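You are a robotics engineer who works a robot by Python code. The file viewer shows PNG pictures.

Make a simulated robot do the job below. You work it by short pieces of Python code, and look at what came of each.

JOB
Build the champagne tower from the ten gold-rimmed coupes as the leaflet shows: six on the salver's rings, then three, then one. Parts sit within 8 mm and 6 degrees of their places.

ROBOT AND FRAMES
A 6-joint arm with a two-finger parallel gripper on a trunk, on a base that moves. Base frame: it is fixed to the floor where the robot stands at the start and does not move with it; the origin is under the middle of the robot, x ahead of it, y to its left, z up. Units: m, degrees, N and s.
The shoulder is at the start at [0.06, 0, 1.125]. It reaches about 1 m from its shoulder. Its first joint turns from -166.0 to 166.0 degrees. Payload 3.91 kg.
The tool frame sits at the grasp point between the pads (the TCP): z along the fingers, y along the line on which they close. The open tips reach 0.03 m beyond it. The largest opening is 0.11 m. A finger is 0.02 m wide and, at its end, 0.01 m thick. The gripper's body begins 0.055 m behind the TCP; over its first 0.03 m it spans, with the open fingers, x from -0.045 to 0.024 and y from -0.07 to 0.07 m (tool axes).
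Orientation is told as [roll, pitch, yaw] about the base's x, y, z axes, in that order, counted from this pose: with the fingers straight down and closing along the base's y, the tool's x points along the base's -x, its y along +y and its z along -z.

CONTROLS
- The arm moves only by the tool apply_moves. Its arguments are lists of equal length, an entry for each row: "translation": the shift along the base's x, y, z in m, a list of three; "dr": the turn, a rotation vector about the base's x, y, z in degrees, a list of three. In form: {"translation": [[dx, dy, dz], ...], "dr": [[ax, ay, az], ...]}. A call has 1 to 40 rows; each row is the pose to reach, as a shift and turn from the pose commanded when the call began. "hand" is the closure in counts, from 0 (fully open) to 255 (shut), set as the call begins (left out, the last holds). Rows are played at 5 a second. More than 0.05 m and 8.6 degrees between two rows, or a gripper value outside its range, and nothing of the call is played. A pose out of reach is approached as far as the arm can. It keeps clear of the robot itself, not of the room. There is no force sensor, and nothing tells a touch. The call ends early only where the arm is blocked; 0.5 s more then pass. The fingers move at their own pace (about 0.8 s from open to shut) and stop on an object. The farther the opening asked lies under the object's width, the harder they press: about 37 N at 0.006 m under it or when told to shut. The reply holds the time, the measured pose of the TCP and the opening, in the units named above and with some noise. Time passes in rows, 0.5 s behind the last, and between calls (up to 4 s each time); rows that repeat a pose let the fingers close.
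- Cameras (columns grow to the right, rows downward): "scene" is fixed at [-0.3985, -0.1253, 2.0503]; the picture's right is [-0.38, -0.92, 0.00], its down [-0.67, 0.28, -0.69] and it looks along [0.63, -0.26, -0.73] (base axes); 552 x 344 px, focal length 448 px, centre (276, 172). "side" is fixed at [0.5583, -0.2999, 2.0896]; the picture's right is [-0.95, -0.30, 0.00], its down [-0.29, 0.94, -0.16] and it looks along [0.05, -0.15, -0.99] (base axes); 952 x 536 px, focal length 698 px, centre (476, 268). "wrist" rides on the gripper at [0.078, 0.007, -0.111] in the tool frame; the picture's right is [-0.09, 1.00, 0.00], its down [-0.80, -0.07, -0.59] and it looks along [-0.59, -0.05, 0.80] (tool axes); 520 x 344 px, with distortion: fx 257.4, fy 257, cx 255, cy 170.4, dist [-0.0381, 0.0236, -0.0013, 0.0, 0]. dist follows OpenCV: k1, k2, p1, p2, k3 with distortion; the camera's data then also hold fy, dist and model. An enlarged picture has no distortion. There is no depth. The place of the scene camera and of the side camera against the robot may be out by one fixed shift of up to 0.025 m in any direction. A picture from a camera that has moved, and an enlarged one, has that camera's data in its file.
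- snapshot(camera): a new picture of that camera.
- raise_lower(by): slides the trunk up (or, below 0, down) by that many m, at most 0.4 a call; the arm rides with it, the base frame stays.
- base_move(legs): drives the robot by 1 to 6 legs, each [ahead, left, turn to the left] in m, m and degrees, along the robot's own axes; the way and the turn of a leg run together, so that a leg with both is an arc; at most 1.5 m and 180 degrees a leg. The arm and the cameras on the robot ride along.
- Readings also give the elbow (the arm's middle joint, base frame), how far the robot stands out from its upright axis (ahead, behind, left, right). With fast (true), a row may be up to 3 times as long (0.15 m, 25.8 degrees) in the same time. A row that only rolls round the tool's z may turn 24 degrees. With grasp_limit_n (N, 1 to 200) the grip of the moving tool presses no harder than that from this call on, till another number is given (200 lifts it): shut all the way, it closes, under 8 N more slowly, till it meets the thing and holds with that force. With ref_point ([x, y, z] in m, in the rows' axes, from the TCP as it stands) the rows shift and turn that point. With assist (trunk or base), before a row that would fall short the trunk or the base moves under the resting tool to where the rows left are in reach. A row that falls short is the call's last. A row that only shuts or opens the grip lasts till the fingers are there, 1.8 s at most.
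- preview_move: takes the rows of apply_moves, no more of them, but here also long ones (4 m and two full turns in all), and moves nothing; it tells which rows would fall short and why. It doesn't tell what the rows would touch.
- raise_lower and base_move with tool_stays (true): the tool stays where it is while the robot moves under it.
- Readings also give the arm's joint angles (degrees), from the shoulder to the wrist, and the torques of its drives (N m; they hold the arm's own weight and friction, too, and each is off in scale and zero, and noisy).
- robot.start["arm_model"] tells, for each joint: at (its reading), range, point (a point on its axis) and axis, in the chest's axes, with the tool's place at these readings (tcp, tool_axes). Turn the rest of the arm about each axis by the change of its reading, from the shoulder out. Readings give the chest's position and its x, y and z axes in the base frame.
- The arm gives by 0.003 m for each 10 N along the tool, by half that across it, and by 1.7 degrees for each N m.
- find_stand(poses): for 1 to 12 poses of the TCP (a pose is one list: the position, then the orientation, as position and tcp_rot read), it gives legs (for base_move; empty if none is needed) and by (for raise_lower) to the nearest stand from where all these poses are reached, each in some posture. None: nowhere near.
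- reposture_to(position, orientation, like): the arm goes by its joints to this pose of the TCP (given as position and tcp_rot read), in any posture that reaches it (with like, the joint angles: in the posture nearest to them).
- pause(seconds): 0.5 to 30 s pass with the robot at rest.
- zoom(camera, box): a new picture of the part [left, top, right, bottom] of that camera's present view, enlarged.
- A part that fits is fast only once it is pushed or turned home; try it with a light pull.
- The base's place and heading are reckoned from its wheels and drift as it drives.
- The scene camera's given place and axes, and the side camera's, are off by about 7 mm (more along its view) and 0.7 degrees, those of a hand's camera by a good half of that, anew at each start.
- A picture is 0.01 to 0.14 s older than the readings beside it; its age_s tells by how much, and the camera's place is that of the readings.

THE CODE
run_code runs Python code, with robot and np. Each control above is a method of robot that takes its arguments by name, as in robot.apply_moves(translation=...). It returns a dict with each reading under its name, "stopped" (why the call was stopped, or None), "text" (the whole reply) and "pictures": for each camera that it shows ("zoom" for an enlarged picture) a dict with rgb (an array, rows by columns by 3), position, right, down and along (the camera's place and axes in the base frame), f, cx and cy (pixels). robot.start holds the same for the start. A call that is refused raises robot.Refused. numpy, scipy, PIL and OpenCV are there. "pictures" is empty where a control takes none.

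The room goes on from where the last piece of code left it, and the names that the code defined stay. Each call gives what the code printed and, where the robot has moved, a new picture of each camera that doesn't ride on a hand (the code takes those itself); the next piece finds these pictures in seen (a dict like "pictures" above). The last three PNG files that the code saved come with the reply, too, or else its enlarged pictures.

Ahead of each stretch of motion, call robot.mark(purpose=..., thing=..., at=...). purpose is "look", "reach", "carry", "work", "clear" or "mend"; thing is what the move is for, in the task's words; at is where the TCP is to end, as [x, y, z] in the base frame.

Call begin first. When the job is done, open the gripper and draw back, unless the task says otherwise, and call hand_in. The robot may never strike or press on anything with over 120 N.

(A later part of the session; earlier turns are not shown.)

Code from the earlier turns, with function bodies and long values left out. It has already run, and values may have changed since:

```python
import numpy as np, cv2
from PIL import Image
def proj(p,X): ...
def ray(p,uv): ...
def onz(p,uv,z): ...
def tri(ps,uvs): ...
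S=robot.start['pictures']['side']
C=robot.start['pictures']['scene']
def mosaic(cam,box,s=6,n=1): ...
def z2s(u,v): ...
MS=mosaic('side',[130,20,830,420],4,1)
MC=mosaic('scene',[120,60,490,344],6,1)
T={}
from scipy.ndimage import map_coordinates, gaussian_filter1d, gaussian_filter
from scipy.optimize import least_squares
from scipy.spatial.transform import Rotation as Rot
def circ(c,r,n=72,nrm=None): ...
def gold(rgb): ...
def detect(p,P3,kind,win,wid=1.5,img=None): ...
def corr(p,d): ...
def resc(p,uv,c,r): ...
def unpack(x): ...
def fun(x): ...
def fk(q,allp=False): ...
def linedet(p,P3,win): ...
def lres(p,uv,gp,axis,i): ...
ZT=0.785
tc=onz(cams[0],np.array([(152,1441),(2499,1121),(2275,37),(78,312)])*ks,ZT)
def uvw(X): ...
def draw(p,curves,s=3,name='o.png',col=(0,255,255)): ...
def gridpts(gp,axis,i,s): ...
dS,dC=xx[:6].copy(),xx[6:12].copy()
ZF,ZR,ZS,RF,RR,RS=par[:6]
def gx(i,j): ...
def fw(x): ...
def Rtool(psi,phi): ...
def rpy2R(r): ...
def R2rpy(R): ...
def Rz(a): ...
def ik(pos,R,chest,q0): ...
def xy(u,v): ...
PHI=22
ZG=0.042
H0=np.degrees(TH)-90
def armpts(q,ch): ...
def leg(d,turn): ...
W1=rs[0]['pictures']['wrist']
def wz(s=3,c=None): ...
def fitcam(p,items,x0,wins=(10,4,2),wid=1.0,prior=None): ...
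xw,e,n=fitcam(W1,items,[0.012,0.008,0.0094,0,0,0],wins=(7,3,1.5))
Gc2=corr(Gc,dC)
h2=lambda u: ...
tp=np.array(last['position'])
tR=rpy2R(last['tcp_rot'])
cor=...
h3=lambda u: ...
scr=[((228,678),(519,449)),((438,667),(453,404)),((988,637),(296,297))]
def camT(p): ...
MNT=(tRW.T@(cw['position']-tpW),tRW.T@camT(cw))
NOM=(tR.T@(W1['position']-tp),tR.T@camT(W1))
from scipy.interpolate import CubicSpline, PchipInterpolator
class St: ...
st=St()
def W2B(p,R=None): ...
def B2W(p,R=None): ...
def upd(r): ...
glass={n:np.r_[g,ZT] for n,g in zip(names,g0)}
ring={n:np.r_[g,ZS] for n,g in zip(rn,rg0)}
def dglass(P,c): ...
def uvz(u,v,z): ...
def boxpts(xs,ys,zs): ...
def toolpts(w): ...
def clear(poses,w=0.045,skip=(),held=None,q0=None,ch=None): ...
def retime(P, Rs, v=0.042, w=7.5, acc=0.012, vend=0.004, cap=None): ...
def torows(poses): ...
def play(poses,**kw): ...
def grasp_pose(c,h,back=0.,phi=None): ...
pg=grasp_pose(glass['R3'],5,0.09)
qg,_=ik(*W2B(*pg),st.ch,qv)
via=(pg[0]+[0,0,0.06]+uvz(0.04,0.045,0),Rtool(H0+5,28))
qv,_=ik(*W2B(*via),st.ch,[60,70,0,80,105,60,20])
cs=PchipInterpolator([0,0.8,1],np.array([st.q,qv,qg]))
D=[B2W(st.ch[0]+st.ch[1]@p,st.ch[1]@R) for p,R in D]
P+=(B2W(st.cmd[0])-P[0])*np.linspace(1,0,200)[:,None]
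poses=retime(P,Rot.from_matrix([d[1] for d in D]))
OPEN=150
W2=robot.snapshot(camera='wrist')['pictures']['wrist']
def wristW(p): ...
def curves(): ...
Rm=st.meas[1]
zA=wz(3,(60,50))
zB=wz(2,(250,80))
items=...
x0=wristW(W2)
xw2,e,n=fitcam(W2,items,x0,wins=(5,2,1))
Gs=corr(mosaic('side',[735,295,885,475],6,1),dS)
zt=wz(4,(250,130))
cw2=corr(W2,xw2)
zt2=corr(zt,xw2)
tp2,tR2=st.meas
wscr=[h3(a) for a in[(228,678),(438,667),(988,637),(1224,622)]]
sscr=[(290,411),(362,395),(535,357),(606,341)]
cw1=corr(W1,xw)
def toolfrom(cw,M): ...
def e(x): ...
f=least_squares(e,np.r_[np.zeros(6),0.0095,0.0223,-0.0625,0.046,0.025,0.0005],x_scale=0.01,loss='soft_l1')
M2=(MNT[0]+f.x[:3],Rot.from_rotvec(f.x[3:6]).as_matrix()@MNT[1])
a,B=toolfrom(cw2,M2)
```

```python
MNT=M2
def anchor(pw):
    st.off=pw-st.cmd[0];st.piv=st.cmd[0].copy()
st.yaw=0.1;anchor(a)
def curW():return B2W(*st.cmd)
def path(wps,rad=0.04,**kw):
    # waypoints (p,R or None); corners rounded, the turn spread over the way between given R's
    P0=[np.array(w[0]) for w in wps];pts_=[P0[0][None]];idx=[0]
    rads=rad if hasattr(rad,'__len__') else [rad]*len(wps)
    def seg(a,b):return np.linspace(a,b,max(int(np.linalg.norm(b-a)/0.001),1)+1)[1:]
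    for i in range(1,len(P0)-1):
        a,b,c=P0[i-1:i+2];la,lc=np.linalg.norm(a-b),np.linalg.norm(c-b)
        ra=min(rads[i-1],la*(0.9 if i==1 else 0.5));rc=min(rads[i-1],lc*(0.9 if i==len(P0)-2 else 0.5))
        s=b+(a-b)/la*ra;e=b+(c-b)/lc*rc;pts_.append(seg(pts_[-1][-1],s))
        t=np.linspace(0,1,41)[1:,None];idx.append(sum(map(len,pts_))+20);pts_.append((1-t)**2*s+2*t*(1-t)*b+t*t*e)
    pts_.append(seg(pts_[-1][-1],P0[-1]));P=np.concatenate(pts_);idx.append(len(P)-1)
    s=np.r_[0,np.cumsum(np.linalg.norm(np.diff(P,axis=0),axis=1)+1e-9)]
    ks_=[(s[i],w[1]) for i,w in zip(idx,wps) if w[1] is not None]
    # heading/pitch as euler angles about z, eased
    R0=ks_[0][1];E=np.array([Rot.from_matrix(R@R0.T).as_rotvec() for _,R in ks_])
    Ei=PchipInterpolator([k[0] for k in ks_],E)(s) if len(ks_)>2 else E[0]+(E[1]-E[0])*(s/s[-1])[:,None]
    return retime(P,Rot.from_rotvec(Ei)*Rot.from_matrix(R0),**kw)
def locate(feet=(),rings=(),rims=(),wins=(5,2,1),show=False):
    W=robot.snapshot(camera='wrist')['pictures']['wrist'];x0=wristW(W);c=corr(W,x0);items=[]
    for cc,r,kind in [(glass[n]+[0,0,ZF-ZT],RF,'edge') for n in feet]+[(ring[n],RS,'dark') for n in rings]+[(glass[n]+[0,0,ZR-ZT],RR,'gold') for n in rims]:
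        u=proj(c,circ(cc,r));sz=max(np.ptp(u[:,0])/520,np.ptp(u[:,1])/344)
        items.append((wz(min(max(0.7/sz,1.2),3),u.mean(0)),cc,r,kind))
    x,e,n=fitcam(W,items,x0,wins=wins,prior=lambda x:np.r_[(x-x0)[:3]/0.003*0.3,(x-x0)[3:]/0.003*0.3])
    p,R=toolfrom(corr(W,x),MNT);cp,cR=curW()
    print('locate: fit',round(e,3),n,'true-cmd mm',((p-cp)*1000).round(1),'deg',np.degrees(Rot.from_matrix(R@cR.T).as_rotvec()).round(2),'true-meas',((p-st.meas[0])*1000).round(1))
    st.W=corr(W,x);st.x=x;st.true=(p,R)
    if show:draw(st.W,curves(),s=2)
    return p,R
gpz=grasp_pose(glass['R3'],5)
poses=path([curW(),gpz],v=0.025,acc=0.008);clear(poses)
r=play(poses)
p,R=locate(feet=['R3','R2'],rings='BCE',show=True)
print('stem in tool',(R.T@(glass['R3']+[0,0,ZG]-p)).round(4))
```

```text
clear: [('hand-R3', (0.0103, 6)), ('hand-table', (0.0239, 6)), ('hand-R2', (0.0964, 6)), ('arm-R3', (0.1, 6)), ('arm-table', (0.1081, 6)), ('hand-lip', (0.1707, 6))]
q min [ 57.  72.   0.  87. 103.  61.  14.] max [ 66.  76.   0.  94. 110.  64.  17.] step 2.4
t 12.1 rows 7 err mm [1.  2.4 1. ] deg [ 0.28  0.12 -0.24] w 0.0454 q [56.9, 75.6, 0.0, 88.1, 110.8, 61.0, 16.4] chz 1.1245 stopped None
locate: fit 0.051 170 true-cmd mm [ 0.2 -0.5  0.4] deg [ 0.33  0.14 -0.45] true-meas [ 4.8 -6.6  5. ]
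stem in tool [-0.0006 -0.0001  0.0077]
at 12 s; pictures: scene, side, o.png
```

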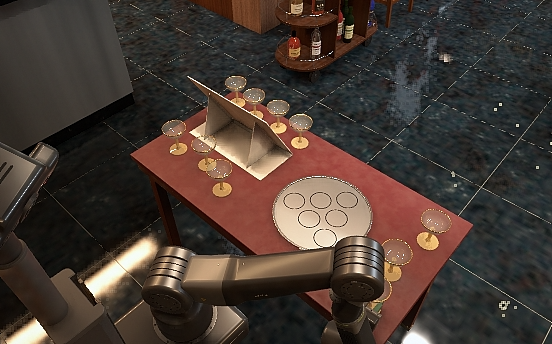

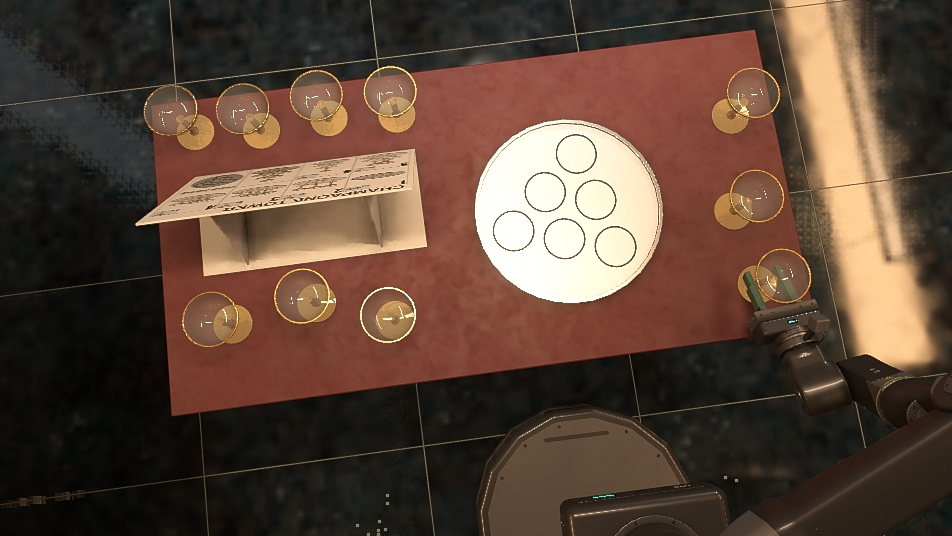

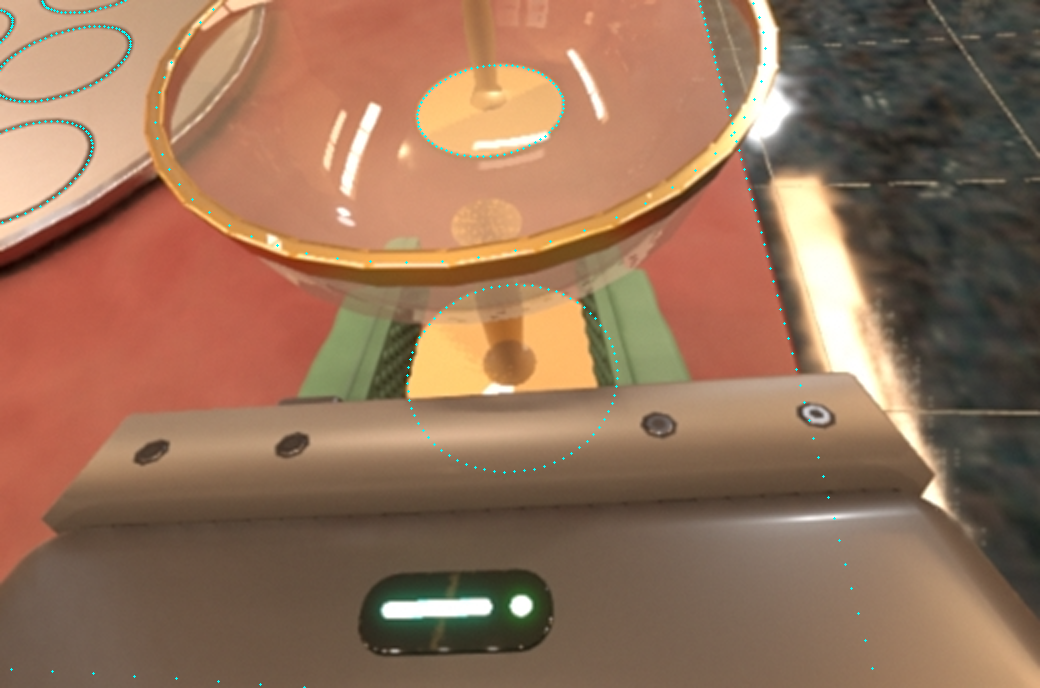

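```python
def fz(cam,X,s=6):
    P0,d=(S,dS) if cam=='side' else (C,dC);H,W=P0['rgb'].shape[:2];u=proj(corr(P0,d),X)[0];w,h=W/s,H/s
    x=min(max(u[0]-w/2,0),W-w);y=min(max(u[1]-h/2,0),H-h)
    return corr(robot.zoom(camera=cam,box=[x,y,x+w,y+h])['pictures']['zoom'],d)
def rotcam(p,c,Rg):
    q=dict(p);q['position']=c+Rg.T@(p['position']-c)
    for k in('right','down','along'):q[k]=Rg.T@p[k]
    return q
def tiltR(t):return Rot.from_rotvec([t[0],t[1],0]).as_matrix()
HR=ZR-ZT;HF=ZF-ZT
def measure(c,wins=(14,5,2.5),show=None,use=(1,1,1,1),zprior=0.003,tprior=0.02,quiet=False):
    ps=[fz('side',c+[0,0,0.06]),fz('scene',c+[0,0,0.06],4.5)];ims=[gold(p['rgb']) for p in ps]
    x=np.r_[c,0,0.]
    for win in wins:
        ob=[];k=0
        for p,im in zip(ps,ims):
            for h,r,kind in((HR,RR,'gold'),(HF,RF,'edge')):
                k+=1
                if not use[k-1]:continue
                uv=detect(rotcam(p,x[:3],tiltR(x[3:])),circ(x[:3]+[0,0,h],r),kind,win*p['f']/4187*1.3,(2.6 if kind=='gold' else 1.5)*(1 if p is ps[0] else .65),im)
                if len(uv)>4:ob.append((p,uv,h,r))
        def e(x):return np.concatenate([resc(rotcam(p,x[:3],tiltR(x[3:])),uv,x[:3]+[0,0,h],r) for p,uv,h,r in ob]+[[(x[2]-c[2])/zprior*.5],x[3:]/tprior*.5])
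        f=least_squares(e,x,loss='cauchy',f_scale=0.6,x_scale=0.01);x=f.x
    Rg=tiltR(x[3:]);rim=x[:3]+Rg@[0,0,HR];n=[];k=0
    for o in ob:n.append(int((np.abs(f.fun[k:k+len(o[1])])<1).sum()));k+=len(o[1])
    if not quiet:print('measure: foot-guess mm',((x[:3]-c)*1000).round(1),'rim',((rim-c-[0,0,HR])*1000).round(1),'tilt deg',np.degrees(x[3:]).round(2),'inliers',n)
    if show:
        out=[]
        for p in ps:
            im=p['rgb'].copy()
            for h,r in((HR,RR),(HF,RF)):
                for u in proj(rotcam(p,x[:3],Rg),circ(x[:3]+[0,0,h],r,36)):cv2.circle(im,(int(round(u[0])),int(round(u[1]))),1,(0,255,255),-1)
            out.append(cv2.resize(im,(int(im.shape[1]*536/im.shape[0]),536)))
        Image.fromarray(np.hstack(out)).save(show)
    return x[:3],Rg
measure(glass['R3']);measure(glass['R2'])
r=play([curW()],hand=255,grasp_limit_n=15)
cg,Rg=measure(glass['R3'],show='m.png')
p,R=locate(feet=['R2'],rings='BCE',show=True)
```

```text
measure: foot-guess mm [0.  0.3 0.5] rim [-0.   0.1  0.5] tilt deg [ 0.1  -0.03] inliers [70, 59, 31, 9]
measure: foot-guess mm [0.  0.3 0.3] rim [-0.1  0.1  0.3] tilt deg [ 0.08 -0.04] inliers [72, 62, 61, 39]
t 14.5 rows 1 err mm [1.  2.9 1.3] deg [ 0.09  0.05 -0.13] w 0.0116 q [57.0, 75.7, 0.0, 88.1, 110.8, 61.3, 16.3] chz 1.1245 stopped None
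measure: foot-guess mm [0.2 0.4 0.5] rim [0.2 0.3 0.5] tilt deg [0.07 0.  ] inliers [72, 44, 30, 13]
locate: fit 0.051 158 true-cmd mm [0.2 0.1 0.7] deg [ 0.03  0.04 -0.42] true-meas [ 4.8 -6.5  5. ]
at 15 s; pictures: scene, side, m.png, o.png
```

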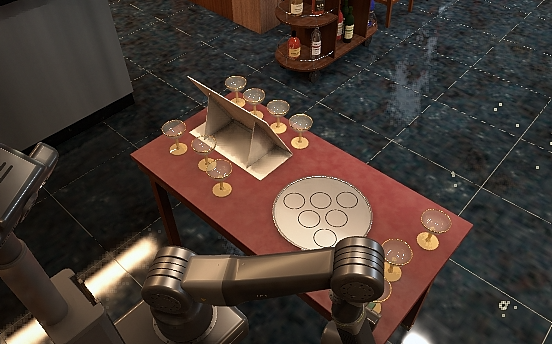

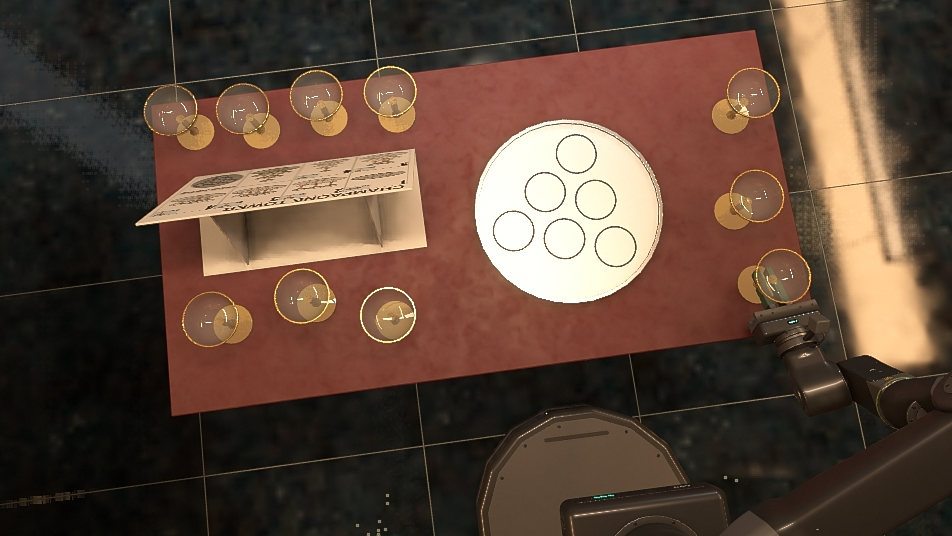

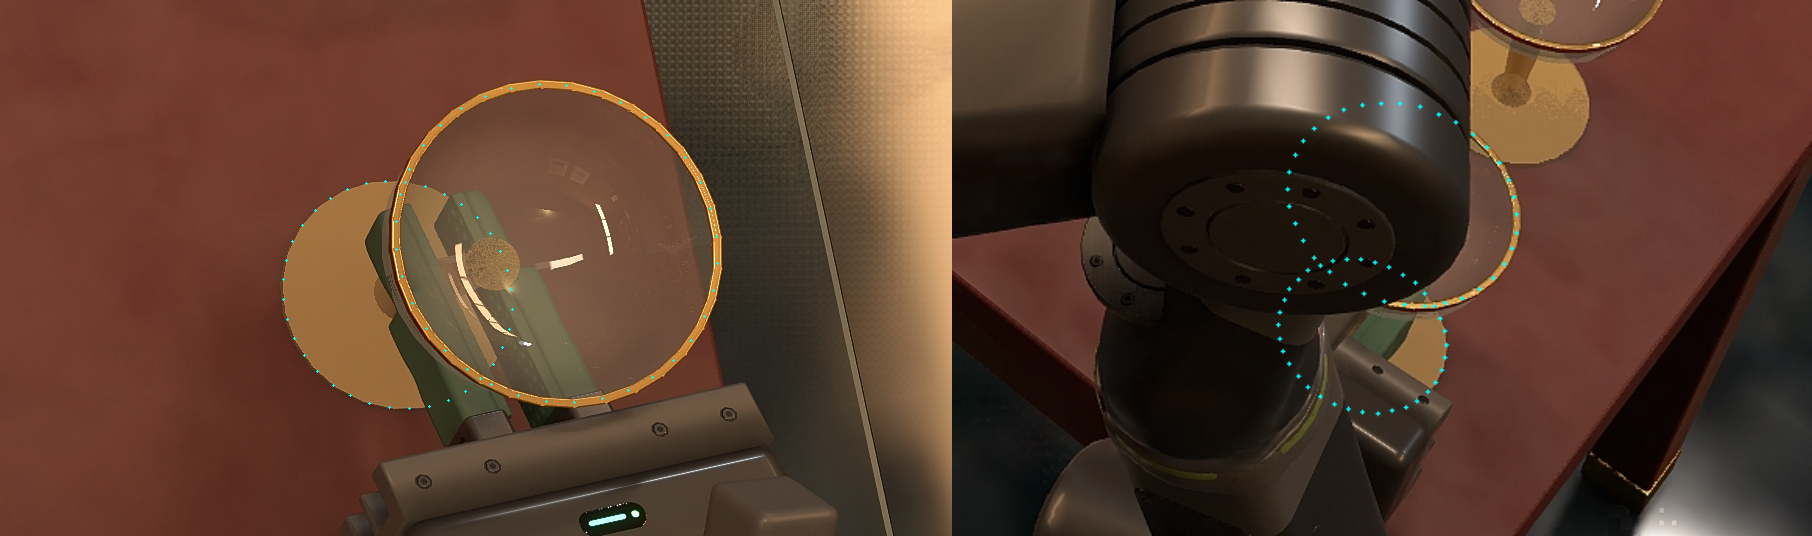

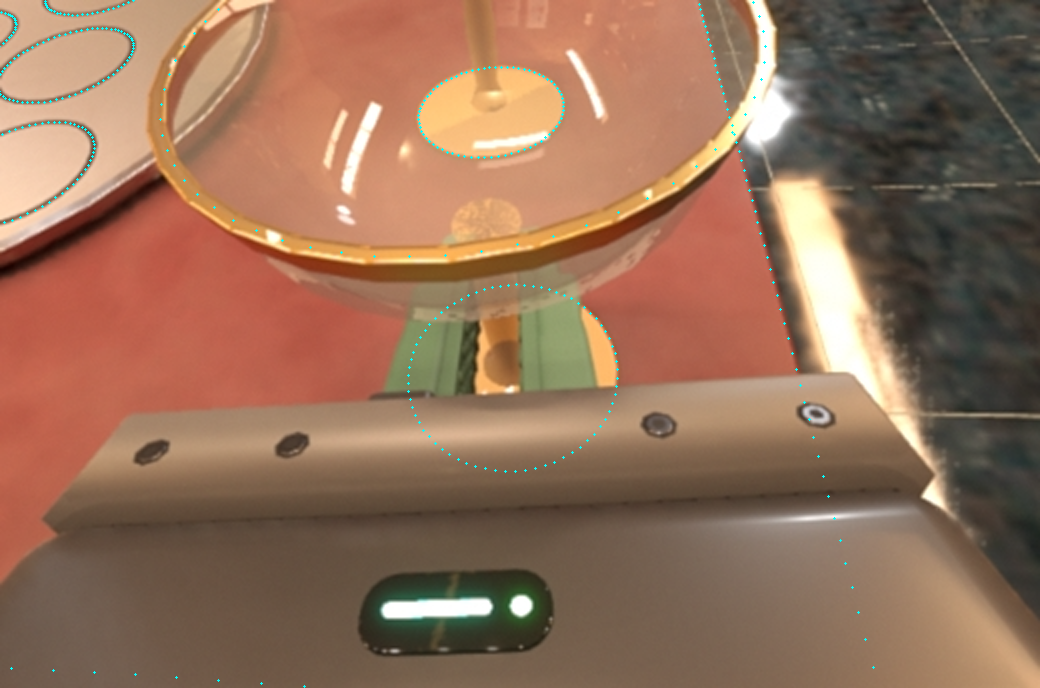

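```python
ZB=0.0004
def take(n,c):
    p,R=curW();st.held=R.T@(c-[0,0,ZB]-p);st.Rg=R;st.name=n;glass.pop(n)
def hp(c,h,R=None):
    if R is None:R=Rtool(H0+h,PHI)
    return (np.array(c)-R@st.held,R)
def hdir(h):return np.array([np.cos(np.radians(H0+h)),np.sin(np.radians(H0+h)),0])
Z=np.array([0,0,1.])
c0=glass['R3'].copy();take('R3',cg)
tg=ring['A'];HP=44
mid=tg-hdir(70)*0.03+0.035*Z
wps=[curW(),hp(c0+0.04*Z,5),hp(mid,HP),hp(tg+0.005*Z,HP)]
poses=path(wps,rad=[0.035,0.05],v=0.04);print(len(poses));clear(poses,w=0.012,held=st.held)
robot.mark(purpose='carry',thing='coupe 1',at=W2B(hp(tg,HP)[0]).tolist())
r=play(poses)
cg,Rg=measure(tg+0.005*Z,show='m.png',wins=(25,8,2.5))
p,R=locate(rings='DF',feet=['F4'],show=True)
```

```text
17
clear: [('hand-lip', (0.0221, 16)), ('held-lip', (0.0235, 16)), ('hand-table', (0.0335, 0)), ('held-R2', (0.0453, 3)), ('hand-R2', (0.0588, 3)), ('arm-lip', (0.0696, 16))]
q min [  4.  70.   0.  81. 110.  54.  13.] max [ 57.  75.   0.  96. 120.  61.  24.] step 4.6
t 18.8 rows 17 err mm [-2.2  3.2  1.2] deg [ 0.11  0.17 -0.34] w 0.0116 q [4.5, 74.8, 0.0, 81.9, 120.8, 54.0, 21.5] chz 1.1253 stopped None
measure: foot-guess mm [ 0.5 -1.3 -2.2] rim [ 1.  -1.5 -2.2] tilt deg [0.12 0.25] inliers [72, 29]
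locate: fit 0.196 74 true-cmd mm [ 1.4  0.3 -4.5] deg [-1.24  0.23 -0.2 ] true-meas [ 9.1 -5.8 -0.2]
at 19 s; pictures: scene, side, m.png, o.png
```

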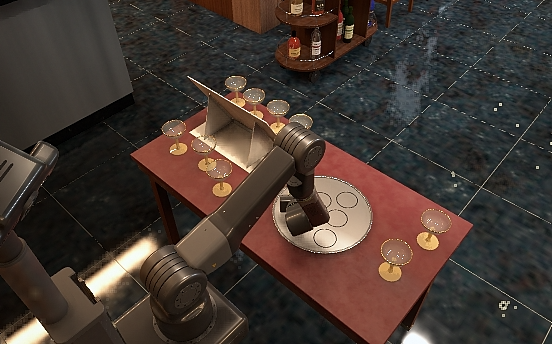

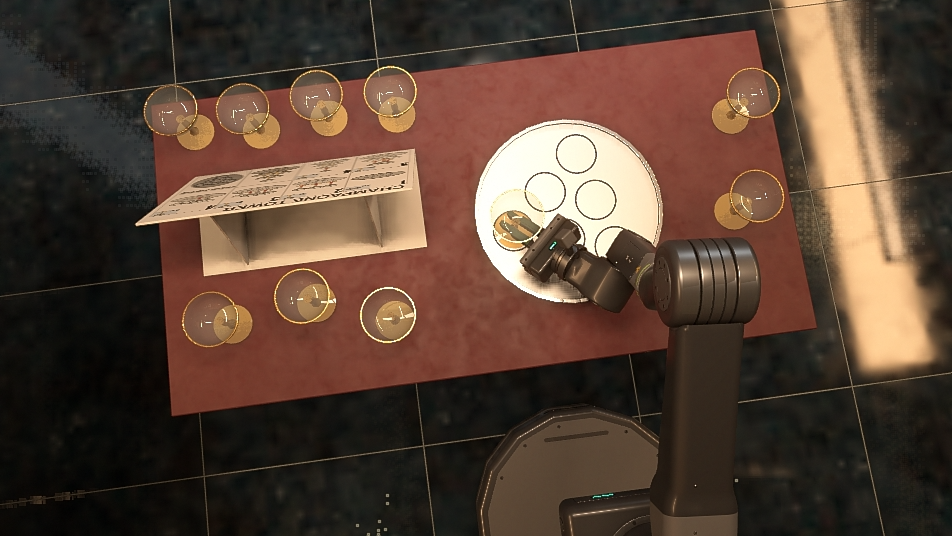

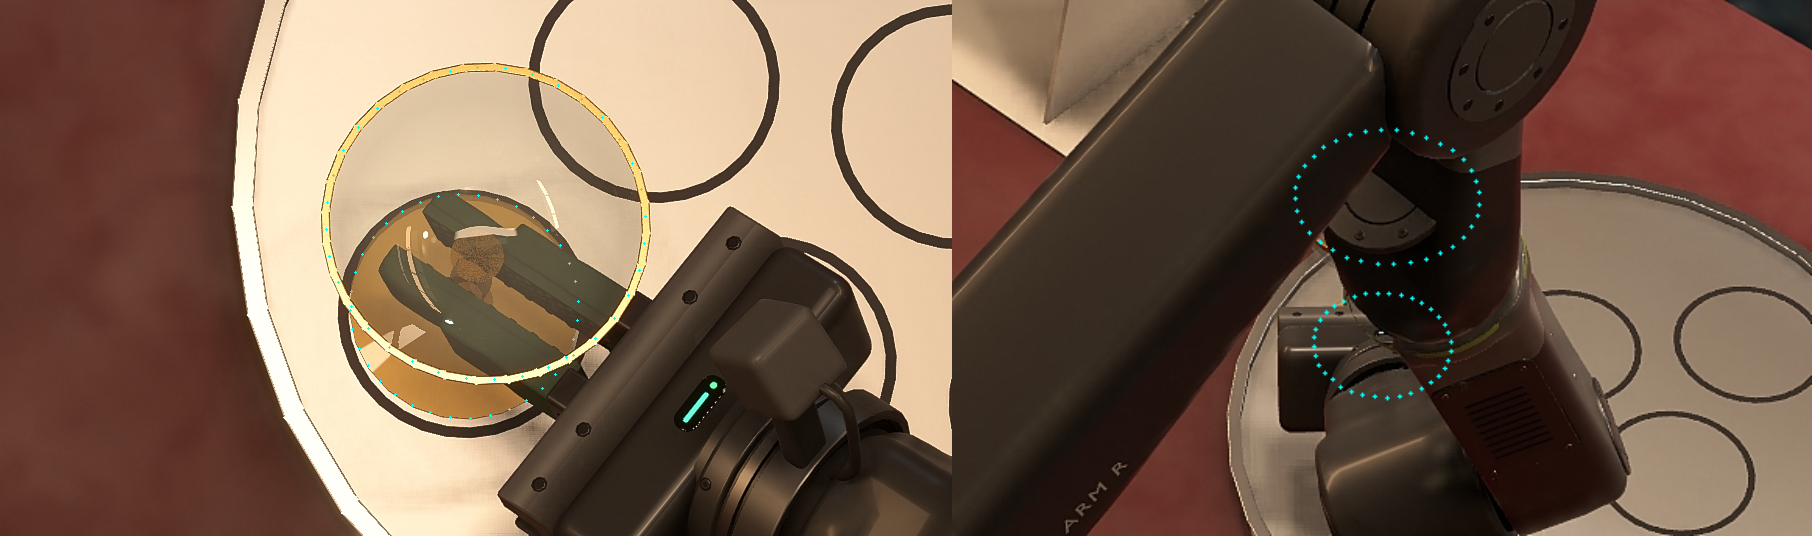

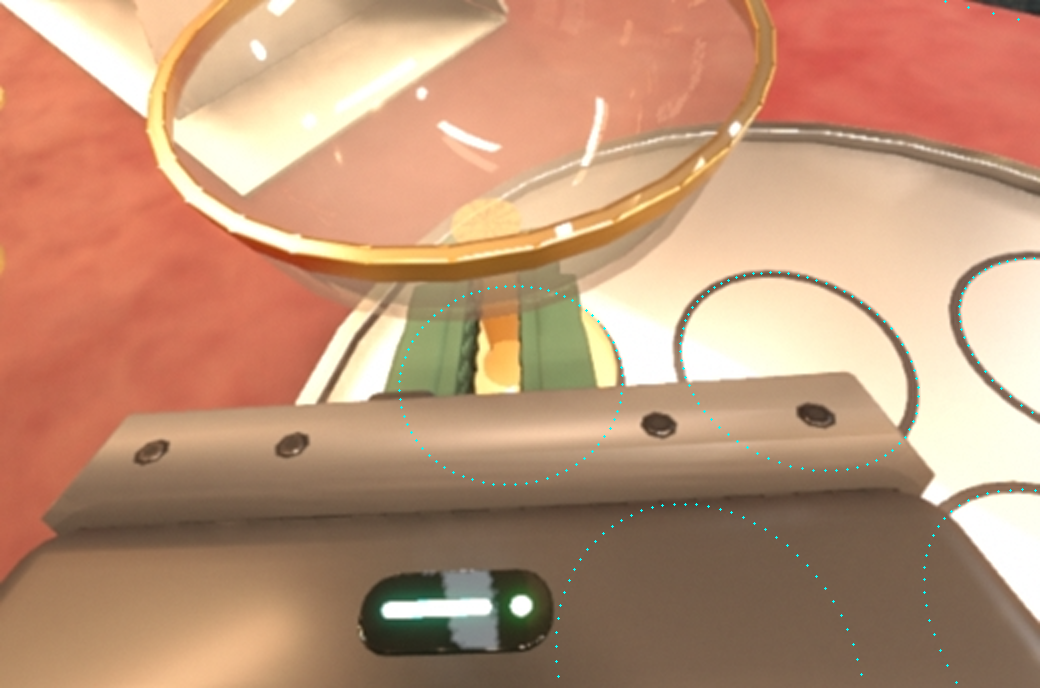

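```python
def locate(feet=(),rings=(),rims=(),wins=(6,3,1.2),show=False,rp=0.003):
    W=robot.snapshot(camera='wrist')['pictures']['wrist'];x0=wristW(W);c=corr(W,x0);items=[]
    for cc,r,kind in [(glass[n]+[0,0,HF],RF,'edge') for n in feet]+[(ring[n],RS,'dark') for n in rings]+[(glass[n]+[0,0,HR+0.0005],RR,'gold') for n in rims]:
        u=proj(c,circ(cc,r));ok=(u[:,0]>0)&(u[:,0]<520)&(u[:,1]>0)&(u[:,1]<212-u[:,0]*0.055)
        if ok.sum()<6:continue
        u=u[ok];sz=max((np.ptp(u[:,0])+20)/520,(np.ptp(u[:,1])+20)/344)
        p=wz(min(max(0.9/sz,1.2),3),(u.min(0)+u.max(0))/2)
        wid={'edge':1.5,'dark':max(1,0.0021*p['f']/np.linalg.norm(cc-c['position'])/2),'gold':max(1,0.002*p['f']/np.linalg.norm(cc-c['position'])/2)}[kind]
        items.append((p,cc,r,kind,wid))
    x=x0.copy()
    for win in wins:
        ob=[]
        for pp,cc,r,kind,wid in items:
            uv=detect(corr(pp,x),circ(cc,r,120),kind,win*pp['f']/257,wid)
            if len(uv):
                u=proj(W,W['position']+ray(pp,uv));uv=uv[u[:,1]<209-u[:,0]*0.055]
            if len(uv)>8:ob.append((pp,uv,cc,r))
        def e(x):return np.concatenate([resc(corr(pp,x),uv,cc,r)*257/pp['f'] for pp,uv,cc,r in ob]+[(x-x0)[:3]/0.003*0.3,(x-x0)[3:]/rp*0.3])
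        f=least_squares(e,x,loss='cauchy',f_scale=0.3*win,x_scale=0.01);x=f.x
    n=[];k=0
    for o in ob:n.append(int((np.abs(f.fun[k:k+len(o[1])])<0.4).sum()));k+=len(o[1])
    p,R=toolfrom(corr(W,x),MNT);cp,cR=curW()
    print('locate: fit',np.median(np.abs(f.fun)).round(3),n,'true-cmd mm',((p-cp)*1000).round(1),'deg',np.degrees(Rot.from_matrix(R@cR.T).as_rotvec()).round(2),'true-meas',((p-st.meas[0])*1000).round(1))
    st.W=corr(W,x);st.x=x;st.true=(p,R);st.ob=ob
    if show:draw(st.W,curves()+[np.linspace(T['leafbNL'],T['leafbNR'],40),np.linspace(T['leafbFR'],T['leafbNR'],30)],s=2)
    return p,R
p,R=locate(rings='ADEF',show=True)
print(((p+R@st.held-tg)*1000).round(1))
```

```text
locate: fit 0.197 [13, 50, 28] true-cmd mm [-1.   1.   2.6] deg [ 0.09 -0.19 -0.34] true-meas [ 6.7 -5.1  7. ]
[-0.9  1.   7.6]
at 19 s; pictures: o.png
```

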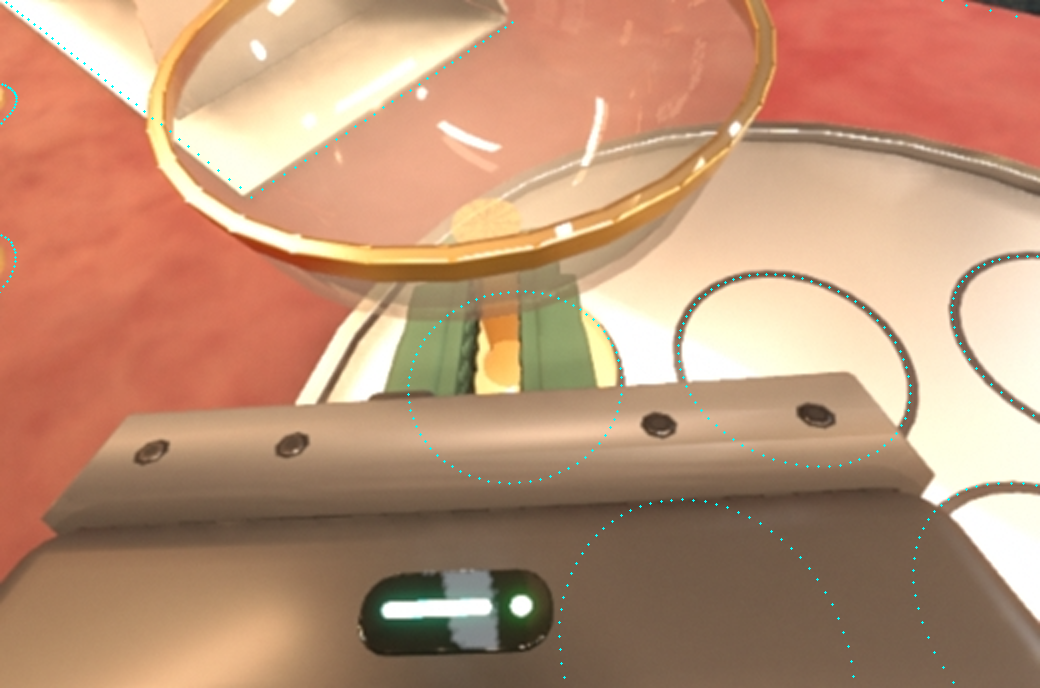

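```python
def segdet(p,a,b,win,n=30):
    P=np.linspace(a,b,n);z=(P-p['position'])@p['along'];P=P[z>0.05]
    if len(P)<3:return np.zeros((0,2))
    uv=proj(p,P);H,W=p['rgb'].shape[:2];tg=np.gradient(uv,axis=0);nn=np.c_[tg[:,1],-tg[:,0]];nn/=np.linalg.norm(nn,axis=1,keepdims=True)
    ok=(uv[:,0]>win+6)&(uv[:,1]>win+6)&(uv[:,0]<W-win-6)&(uv[:,1]<H-win-6);uv,nn=uv[ok],nn[ok]
    if not len(uv):return uv
    s=np.arange(-win-4,win+4.1,.25);q=uv[:,None]+s[None,:,None]*nn[:,None]
    pr=map_coordinates(p['rgb'][...,1].astype(np.float32),[q[...,1],q[...,0]],order=1,mode='nearest')
    sc=np.abs(gaussian_filter1d(pr,4,axis=1,order=1,mode='nearest'))*4;sc[:,np.abs(s)>win]=0;i=sc.argmax(1)
    return (uv+s[i][:,None]*nn)[(sc.max(1)>6)&(np.abs(s[i])<win-.3)]
def segres(p,uv,a,b):
    n=np.cross(a-p['position'],b-p['position']);n/=np.linalg.norm(n)
    return ray(p,uv)@n*p['f']
# leaflet base edges from both fixed cameras
cams=[corr(MS,dS),corr(MC,dC)]
c3=np.r_[T['leafbNL'][:2],T['leafbNR'][:2],T['leafbFR'][:2],0.7875]
def sg(x):
    a,b,c=[np.r_[x[2*i:2*i+2],x[6]] for i in range(3)];return [(a,b),(b,c)]
ob=[(p,k,segdet(p,*sg(c3)[k],5,60)) for p in cams for k in(0,1)]
f=least_squares(lambda x:np.concatenate([segres(p,uv,*sg(x)[k]) for p,k,uv in ob]+[(x-c3)/0.005]),c3,loss='cauchy',f_scale=0.5,x_scale=0.01);print(f.x.round(4),np.median(np.abs(f.fun)));SEG=sg(f.x)
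def locate(feet=(),rings=(),rims=(),segs=(),held=False,wins=(6,3,1.2),show=False,rp=0.003):
    W=robot.snapshot(camera='wrist')['pictures']['wrist'];x0=wristW(W);c=corr(W,x0);items=[]
    def view(P):
        if ((P-c['position'])@c['along']>0.03).sum()<6:return None
        P=P[(P-c['position'])@c['along']>0.03]
        u=proj(c,P);ok=(u[:,0]>0)&(u[:,0]<520)&(u[:,1]>0)&(u[:,1]<212-u[:,0]*0.055)
        if ok.sum()<6:return None
        u=u[ok];sz=max((np.ptp(u[:,0])+20)/520,(np.ptp(u[:,1])+20)/344)
        return wz(min(max(0.9/sz,1.2),3),(u.min(0)+u.max(0))/2)
    for cc,r,kind in [(glass[n]+[0,0,HF],RF,'edge') for n in feet]+[(ring[n],RS,'dark') for n in rings]+[(glass[n]+[0,0,HR+0.0005],RR,'gold') for n in rims]:
        p=view(circ(cc,r))
        if p is not None:items.append((p,cc,r,kind,1.5 if kind=='edge' else max(1,0.0021*p['f']/np.linalg.norm(cc-c['position'])/2)))
    for k in segs:
        p=view(np.linspace(*SEG[k],40))
        if p is not None:items.append((p,SEG[k][0],SEG[k][1],'seg',0))
    ho=[]
    def hrim(x):
        p,R=toolfrom(corr(W,x),MNT);return p+R@st.held+[0,0,HR+ZB]+ (R@st.Rg.T@Z-Z)*HR
    if held:
        cc=hrim(x0)
        for pp,wd in((fz('side',cc),2.6),(fz('scene',cc,4.5),1.7)):
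            cc=hrim(x0)
            for win in(14,5,2.5):
                uv=detect(pp,circ(cc,RR),'gold',win*pp['f']/4187*1.3,wd)
                if len(uv)<15:break
                g=least_squares(lambda y:resc(pp,uv,np.r_[y,cc[2]],RR),cc[:2],loss='cauchy',f_scale=0.6,x_scale=0.01);cc=np.r_[g.x,cc[2]]
            if len(uv)>=15 and (np.abs(g.fun)<1).sum()>20:ho.append((pp,uv[np.abs(g.fun)<1.5]))
    x=x0.copy()
    for win in wins:
        ob=[]
        for pp,cc,r,kind,wid in items:
            uv=segdet(corr(pp,x),cc,r,win*pp['f']/257) if kind=='seg' else detect(corr(pp,x),circ(cc,r,120),kind,win*pp['f']/257,wid)
            if len(uv):
                u=proj(W,W['position']+ray(pp,uv));uv=uv[u[:,1]<209-u[:,0]*0.055]
            if len(uv)>5:ob.append((pp,uv,cc,r,kind))
        def e(x):return np.concatenate([(segres if kind=='seg' else resc)(corr(pp,x),uv,cc,r)*257/pp['f'] for pp,uv,cc,r,kind in ob]+[resc(pp,uv,hrim(x),RR)*0.3 for pp,uv in ho]+[(x-x0)[:3]/0.003*0.3,(x-x0)[3:]/rp*0.3])
        f=least_squares(e,x,loss='cauchy',f_scale=0.3*win,x_scale=0.01);x=f.x
    n=[];k=0
    for o in ob+ho:n.append(int((np.abs(f.fun[k:k+len(o[1])])<0.4).sum()));k+=len(o[1])
    p,R=toolfrom(corr(W,x),MNT);cp,cR=curW()
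    print('locate: fit',np.median(np.abs(f.fun)).round(3),n,'true-cmd mm',((p-cp)*1000).round(1),'deg',np.degrees(Rot.from_matrix(R@cR.T).as_rotvec()).round(2),'true-meas',((p-st.meas[0])*1000).round(1))
    st.W=corr(W,x);st.x=x;st.true=(p,R);st.ob=ob
    if show:draw(st.W,curves()+[np.linspace(*s,40) for s in SEG],s=2)
    return p,R
for held in(False,True):
    p,R=locate(rings='ADEF',segs=(0,1),held=held,show=True)
    print(((p+R@st.held-tg)*1000).round(1))
print(st.r['joint torques'])
```

```text
[ 1.0951 -0.3265  0.7138 -0.5067  0.7963 -0.6815  0.7873] 0.10980800216472904
locate: fit 0.147 [9, 48, 30, 20, 28] true-cmd mm [0.9 0.5 0.7] deg [-0.3   0.44 -0.75] true-meas [ 8.6 -5.6  5.1]
[0.5 0.2 5.7]
locate: fit 0.107 [2, 65, 12, 20, 28, 72] true-cmd mm [ 1.  -0.9 -0.3] deg [-0.    0.13 -0.46] true-meas [ 8.7 -7.   4.1]
[ 0.9 -0.9  4.7]
[0.03, -29.59, 0.08, -0.8, 0.71, 1.45, 0.06]
at 19 s; pictures: o.png
```

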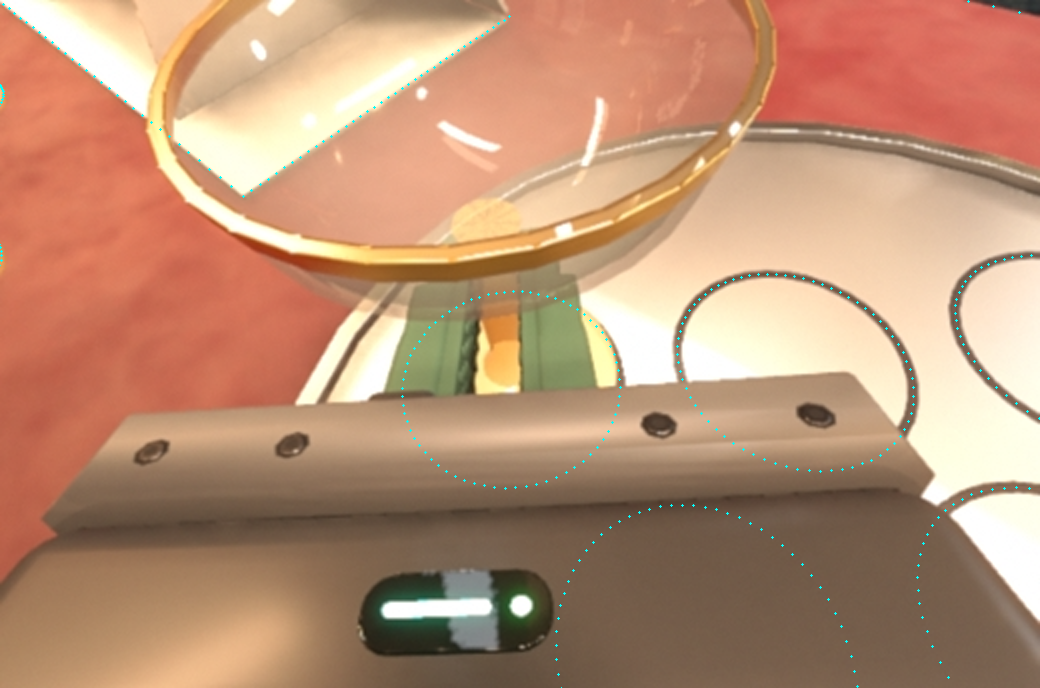

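```python
def shift(d,n=2):
    p,R=curW();w=[1.] if n==1 else ([0.7,1.] if n==2 else [0.5,0.85,1.])
    return [(p+np.array(d)*t,R) for t in w]
r=play(shift([-0.0008,0.0009,-0.0047]));print(r['joint torques'])
cg,Rg=measure(tg,use=(1,1,0,0),zprior=0.0005)
Wa=robot.snapshot(camera='wrist')['pictures']['wrist']
robot.mark(purpose='clear',thing='coupe 1',at=W2B(curW()[0]-0.09*curW()[1][:,2]).tolist())
r=play([curW()],hand=OPEN);print(r['joint torques'])
cg,Rg=measure(tg,use=(1,1,0,0),zprior=0.0005,show='m.png')
Wb=robot.snapshot(camera='wrist')['pictures']['wrist']
Image.fromarray(cv2.resize(np.hstack([Wa['rgb'][:220,50:420],Wb['rgb'][:220,50:420]]),None,fx=2,fy=2)).save('o.png')
def rimshift(Wa,Wb):
    out=[]
    for W in(Wa,Wb):
        g=gold(W['rgb']);out.append(gaussian_filter(g[112:150,150:260],1).mean(1))
    a,b=[np.gradient(o) for o in out];s=np.arange(-8,8,.1);i=np.arange(len(a))
    return s[np.argmax([np.dot(a,np.interp(i+k,i,b,0,0)) for k in s])]
print('rim shift px',rimshift(Wa,Wb))
```

```text
t 19.4 rows 2 err mm [-2.1  2.4  2.1] deg [ 0.04  0.09 -0.23] w 0.0116 q [4.6, 75.4, 0.0, 81.6, 120.9, 54.2, 21.1] chz 1.1253 stopped None
[-0.52, -29.07, 0.32, -0.14, 0.69, 1.19, 0.0]
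measure: foot-guess mm [0.2 1.6 2.6] rim [ 0.4 -1.   2.6] tilt deg [1.25 0.12] inliers [70, 27]
t 20.1 rows 1 err mm [-0.5  2.8  0.2] deg [ 0.04 -0.01  0.16] w 0.0453 q [4.6, 75.5, 0.0, 81.2, 120.2, 54.2, 21.6] chz 1.1253 stopped None
[-0.37, -29.75, 0.35, -0.16, 0.62, 1.01, 0.04]
measure: foot-guess mm [0.5 0.8 1.8] rim [ 0.7 -0.7  1.8] tilt deg [0.74 0.1 ] inliers [72, 21]
rim shift px -1.0000000000000249
at 20 s; pictures: scene, side, m.png, o.png
```

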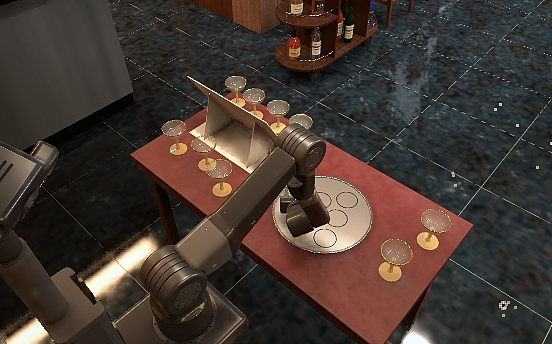

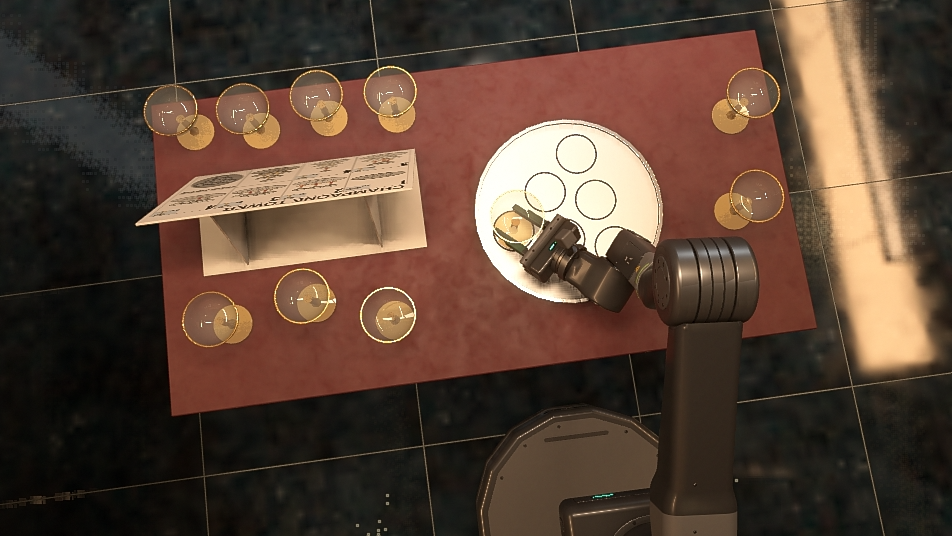

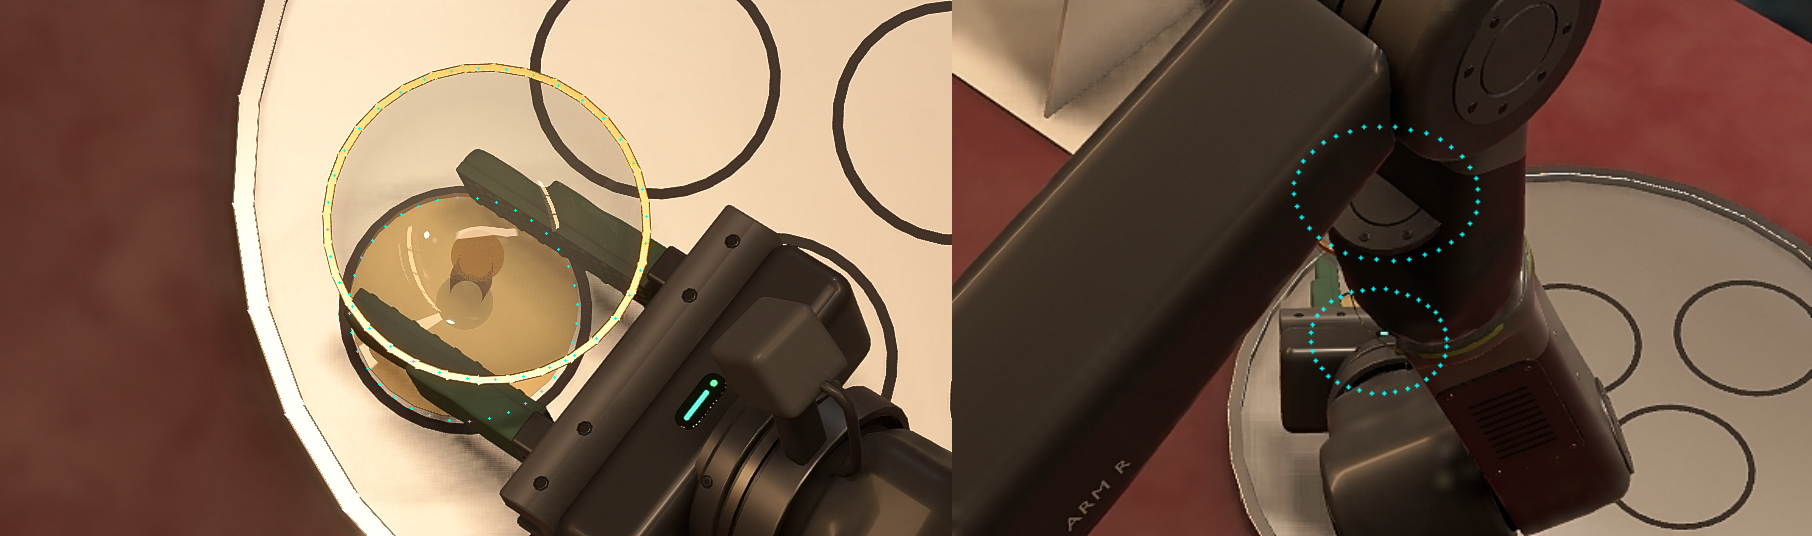

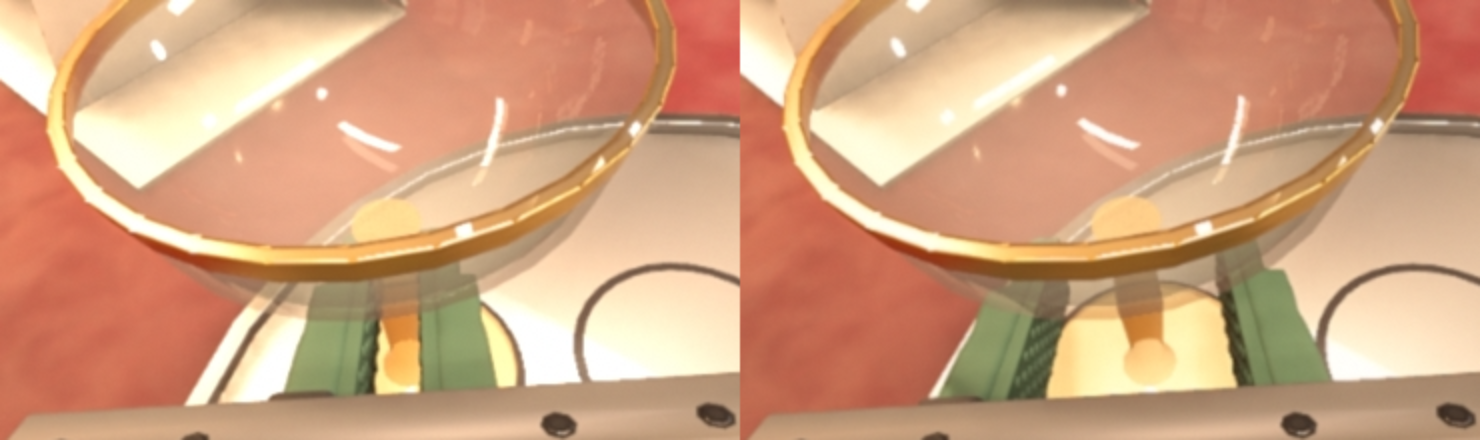

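```python
glass['A']=ring['A'].copy()
def back(d,pose=None):
    p,R=pose or curW();return (p-d*R[:,2],R)
def capnear(*cs,v0=0.012,k=0.3):
    return lambda P:np.min([v0+k*np.linalg.norm(P-c,axis=1) for c in cs],axis=0)
def reachpath(n,h,via=(),b0=0.10,b1=0.10):
    g=grasp_pose(glass[n],h)
    return path([curW(),back(b0),*via,back(b1,g),g],rad=0.06,v=0.042)
poses=reachpath('R2',15);print(len(poses));clear(poses)
robot.mark(purpose='reach',thing='coupe 2',at=W2B(poses[-1][0]).tolist())
r=play(poses)
p,R=locate(feet=['R2','R1'],rings='CEF',show=True)
print('stem in tool',(R.T@(glass['R2']+[0,0,ZG]-p)).round(4))
cg,Rg=measure(glass['A'],show='m.png')
```

```text
18
clear: [('hand-R2', (0.0103, 17)), ('hand-A', (0.016, 0)), ('hand-lip', (0.0206, 0)), ('hand-table', (0.0239, 17)), ('arm-lip', (0.0685, 0)), ('arm-table', (0.0718, 17))]
q min [  5.  70.   0.  68. 101.  54.  19.] max [ 49.  78.   0.  91. 120.  61.  36.] step 4.9
t 24.7 rows 18 err mm [0.7 1.8 0.1] deg [-0.15  0.02 -0.11] w 0.0453 q [42.8, 77.7, 0.0, 68.8, 104.5, 54.4, 34.9] chz 1.1253 stopped None
locate: fit 0.045 [25, 105, 61, 88] true-cmd mm [ 0.2 -1.7 -0. ] deg [-0.06  0.09 -0.23] true-meas [ 5.2 -7.   5.4]
stem in tool [-0.0005 -0.001   0.0067]
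measure: foot-guess mm [ 0.3 -0.3  0.1] rim [ 0.7 -1.2  0.1] tilt deg [0.44 0.22] inliers [72, 29, 61, 36]
at 25 s; pictures: scene, side, o.png, m.png
```

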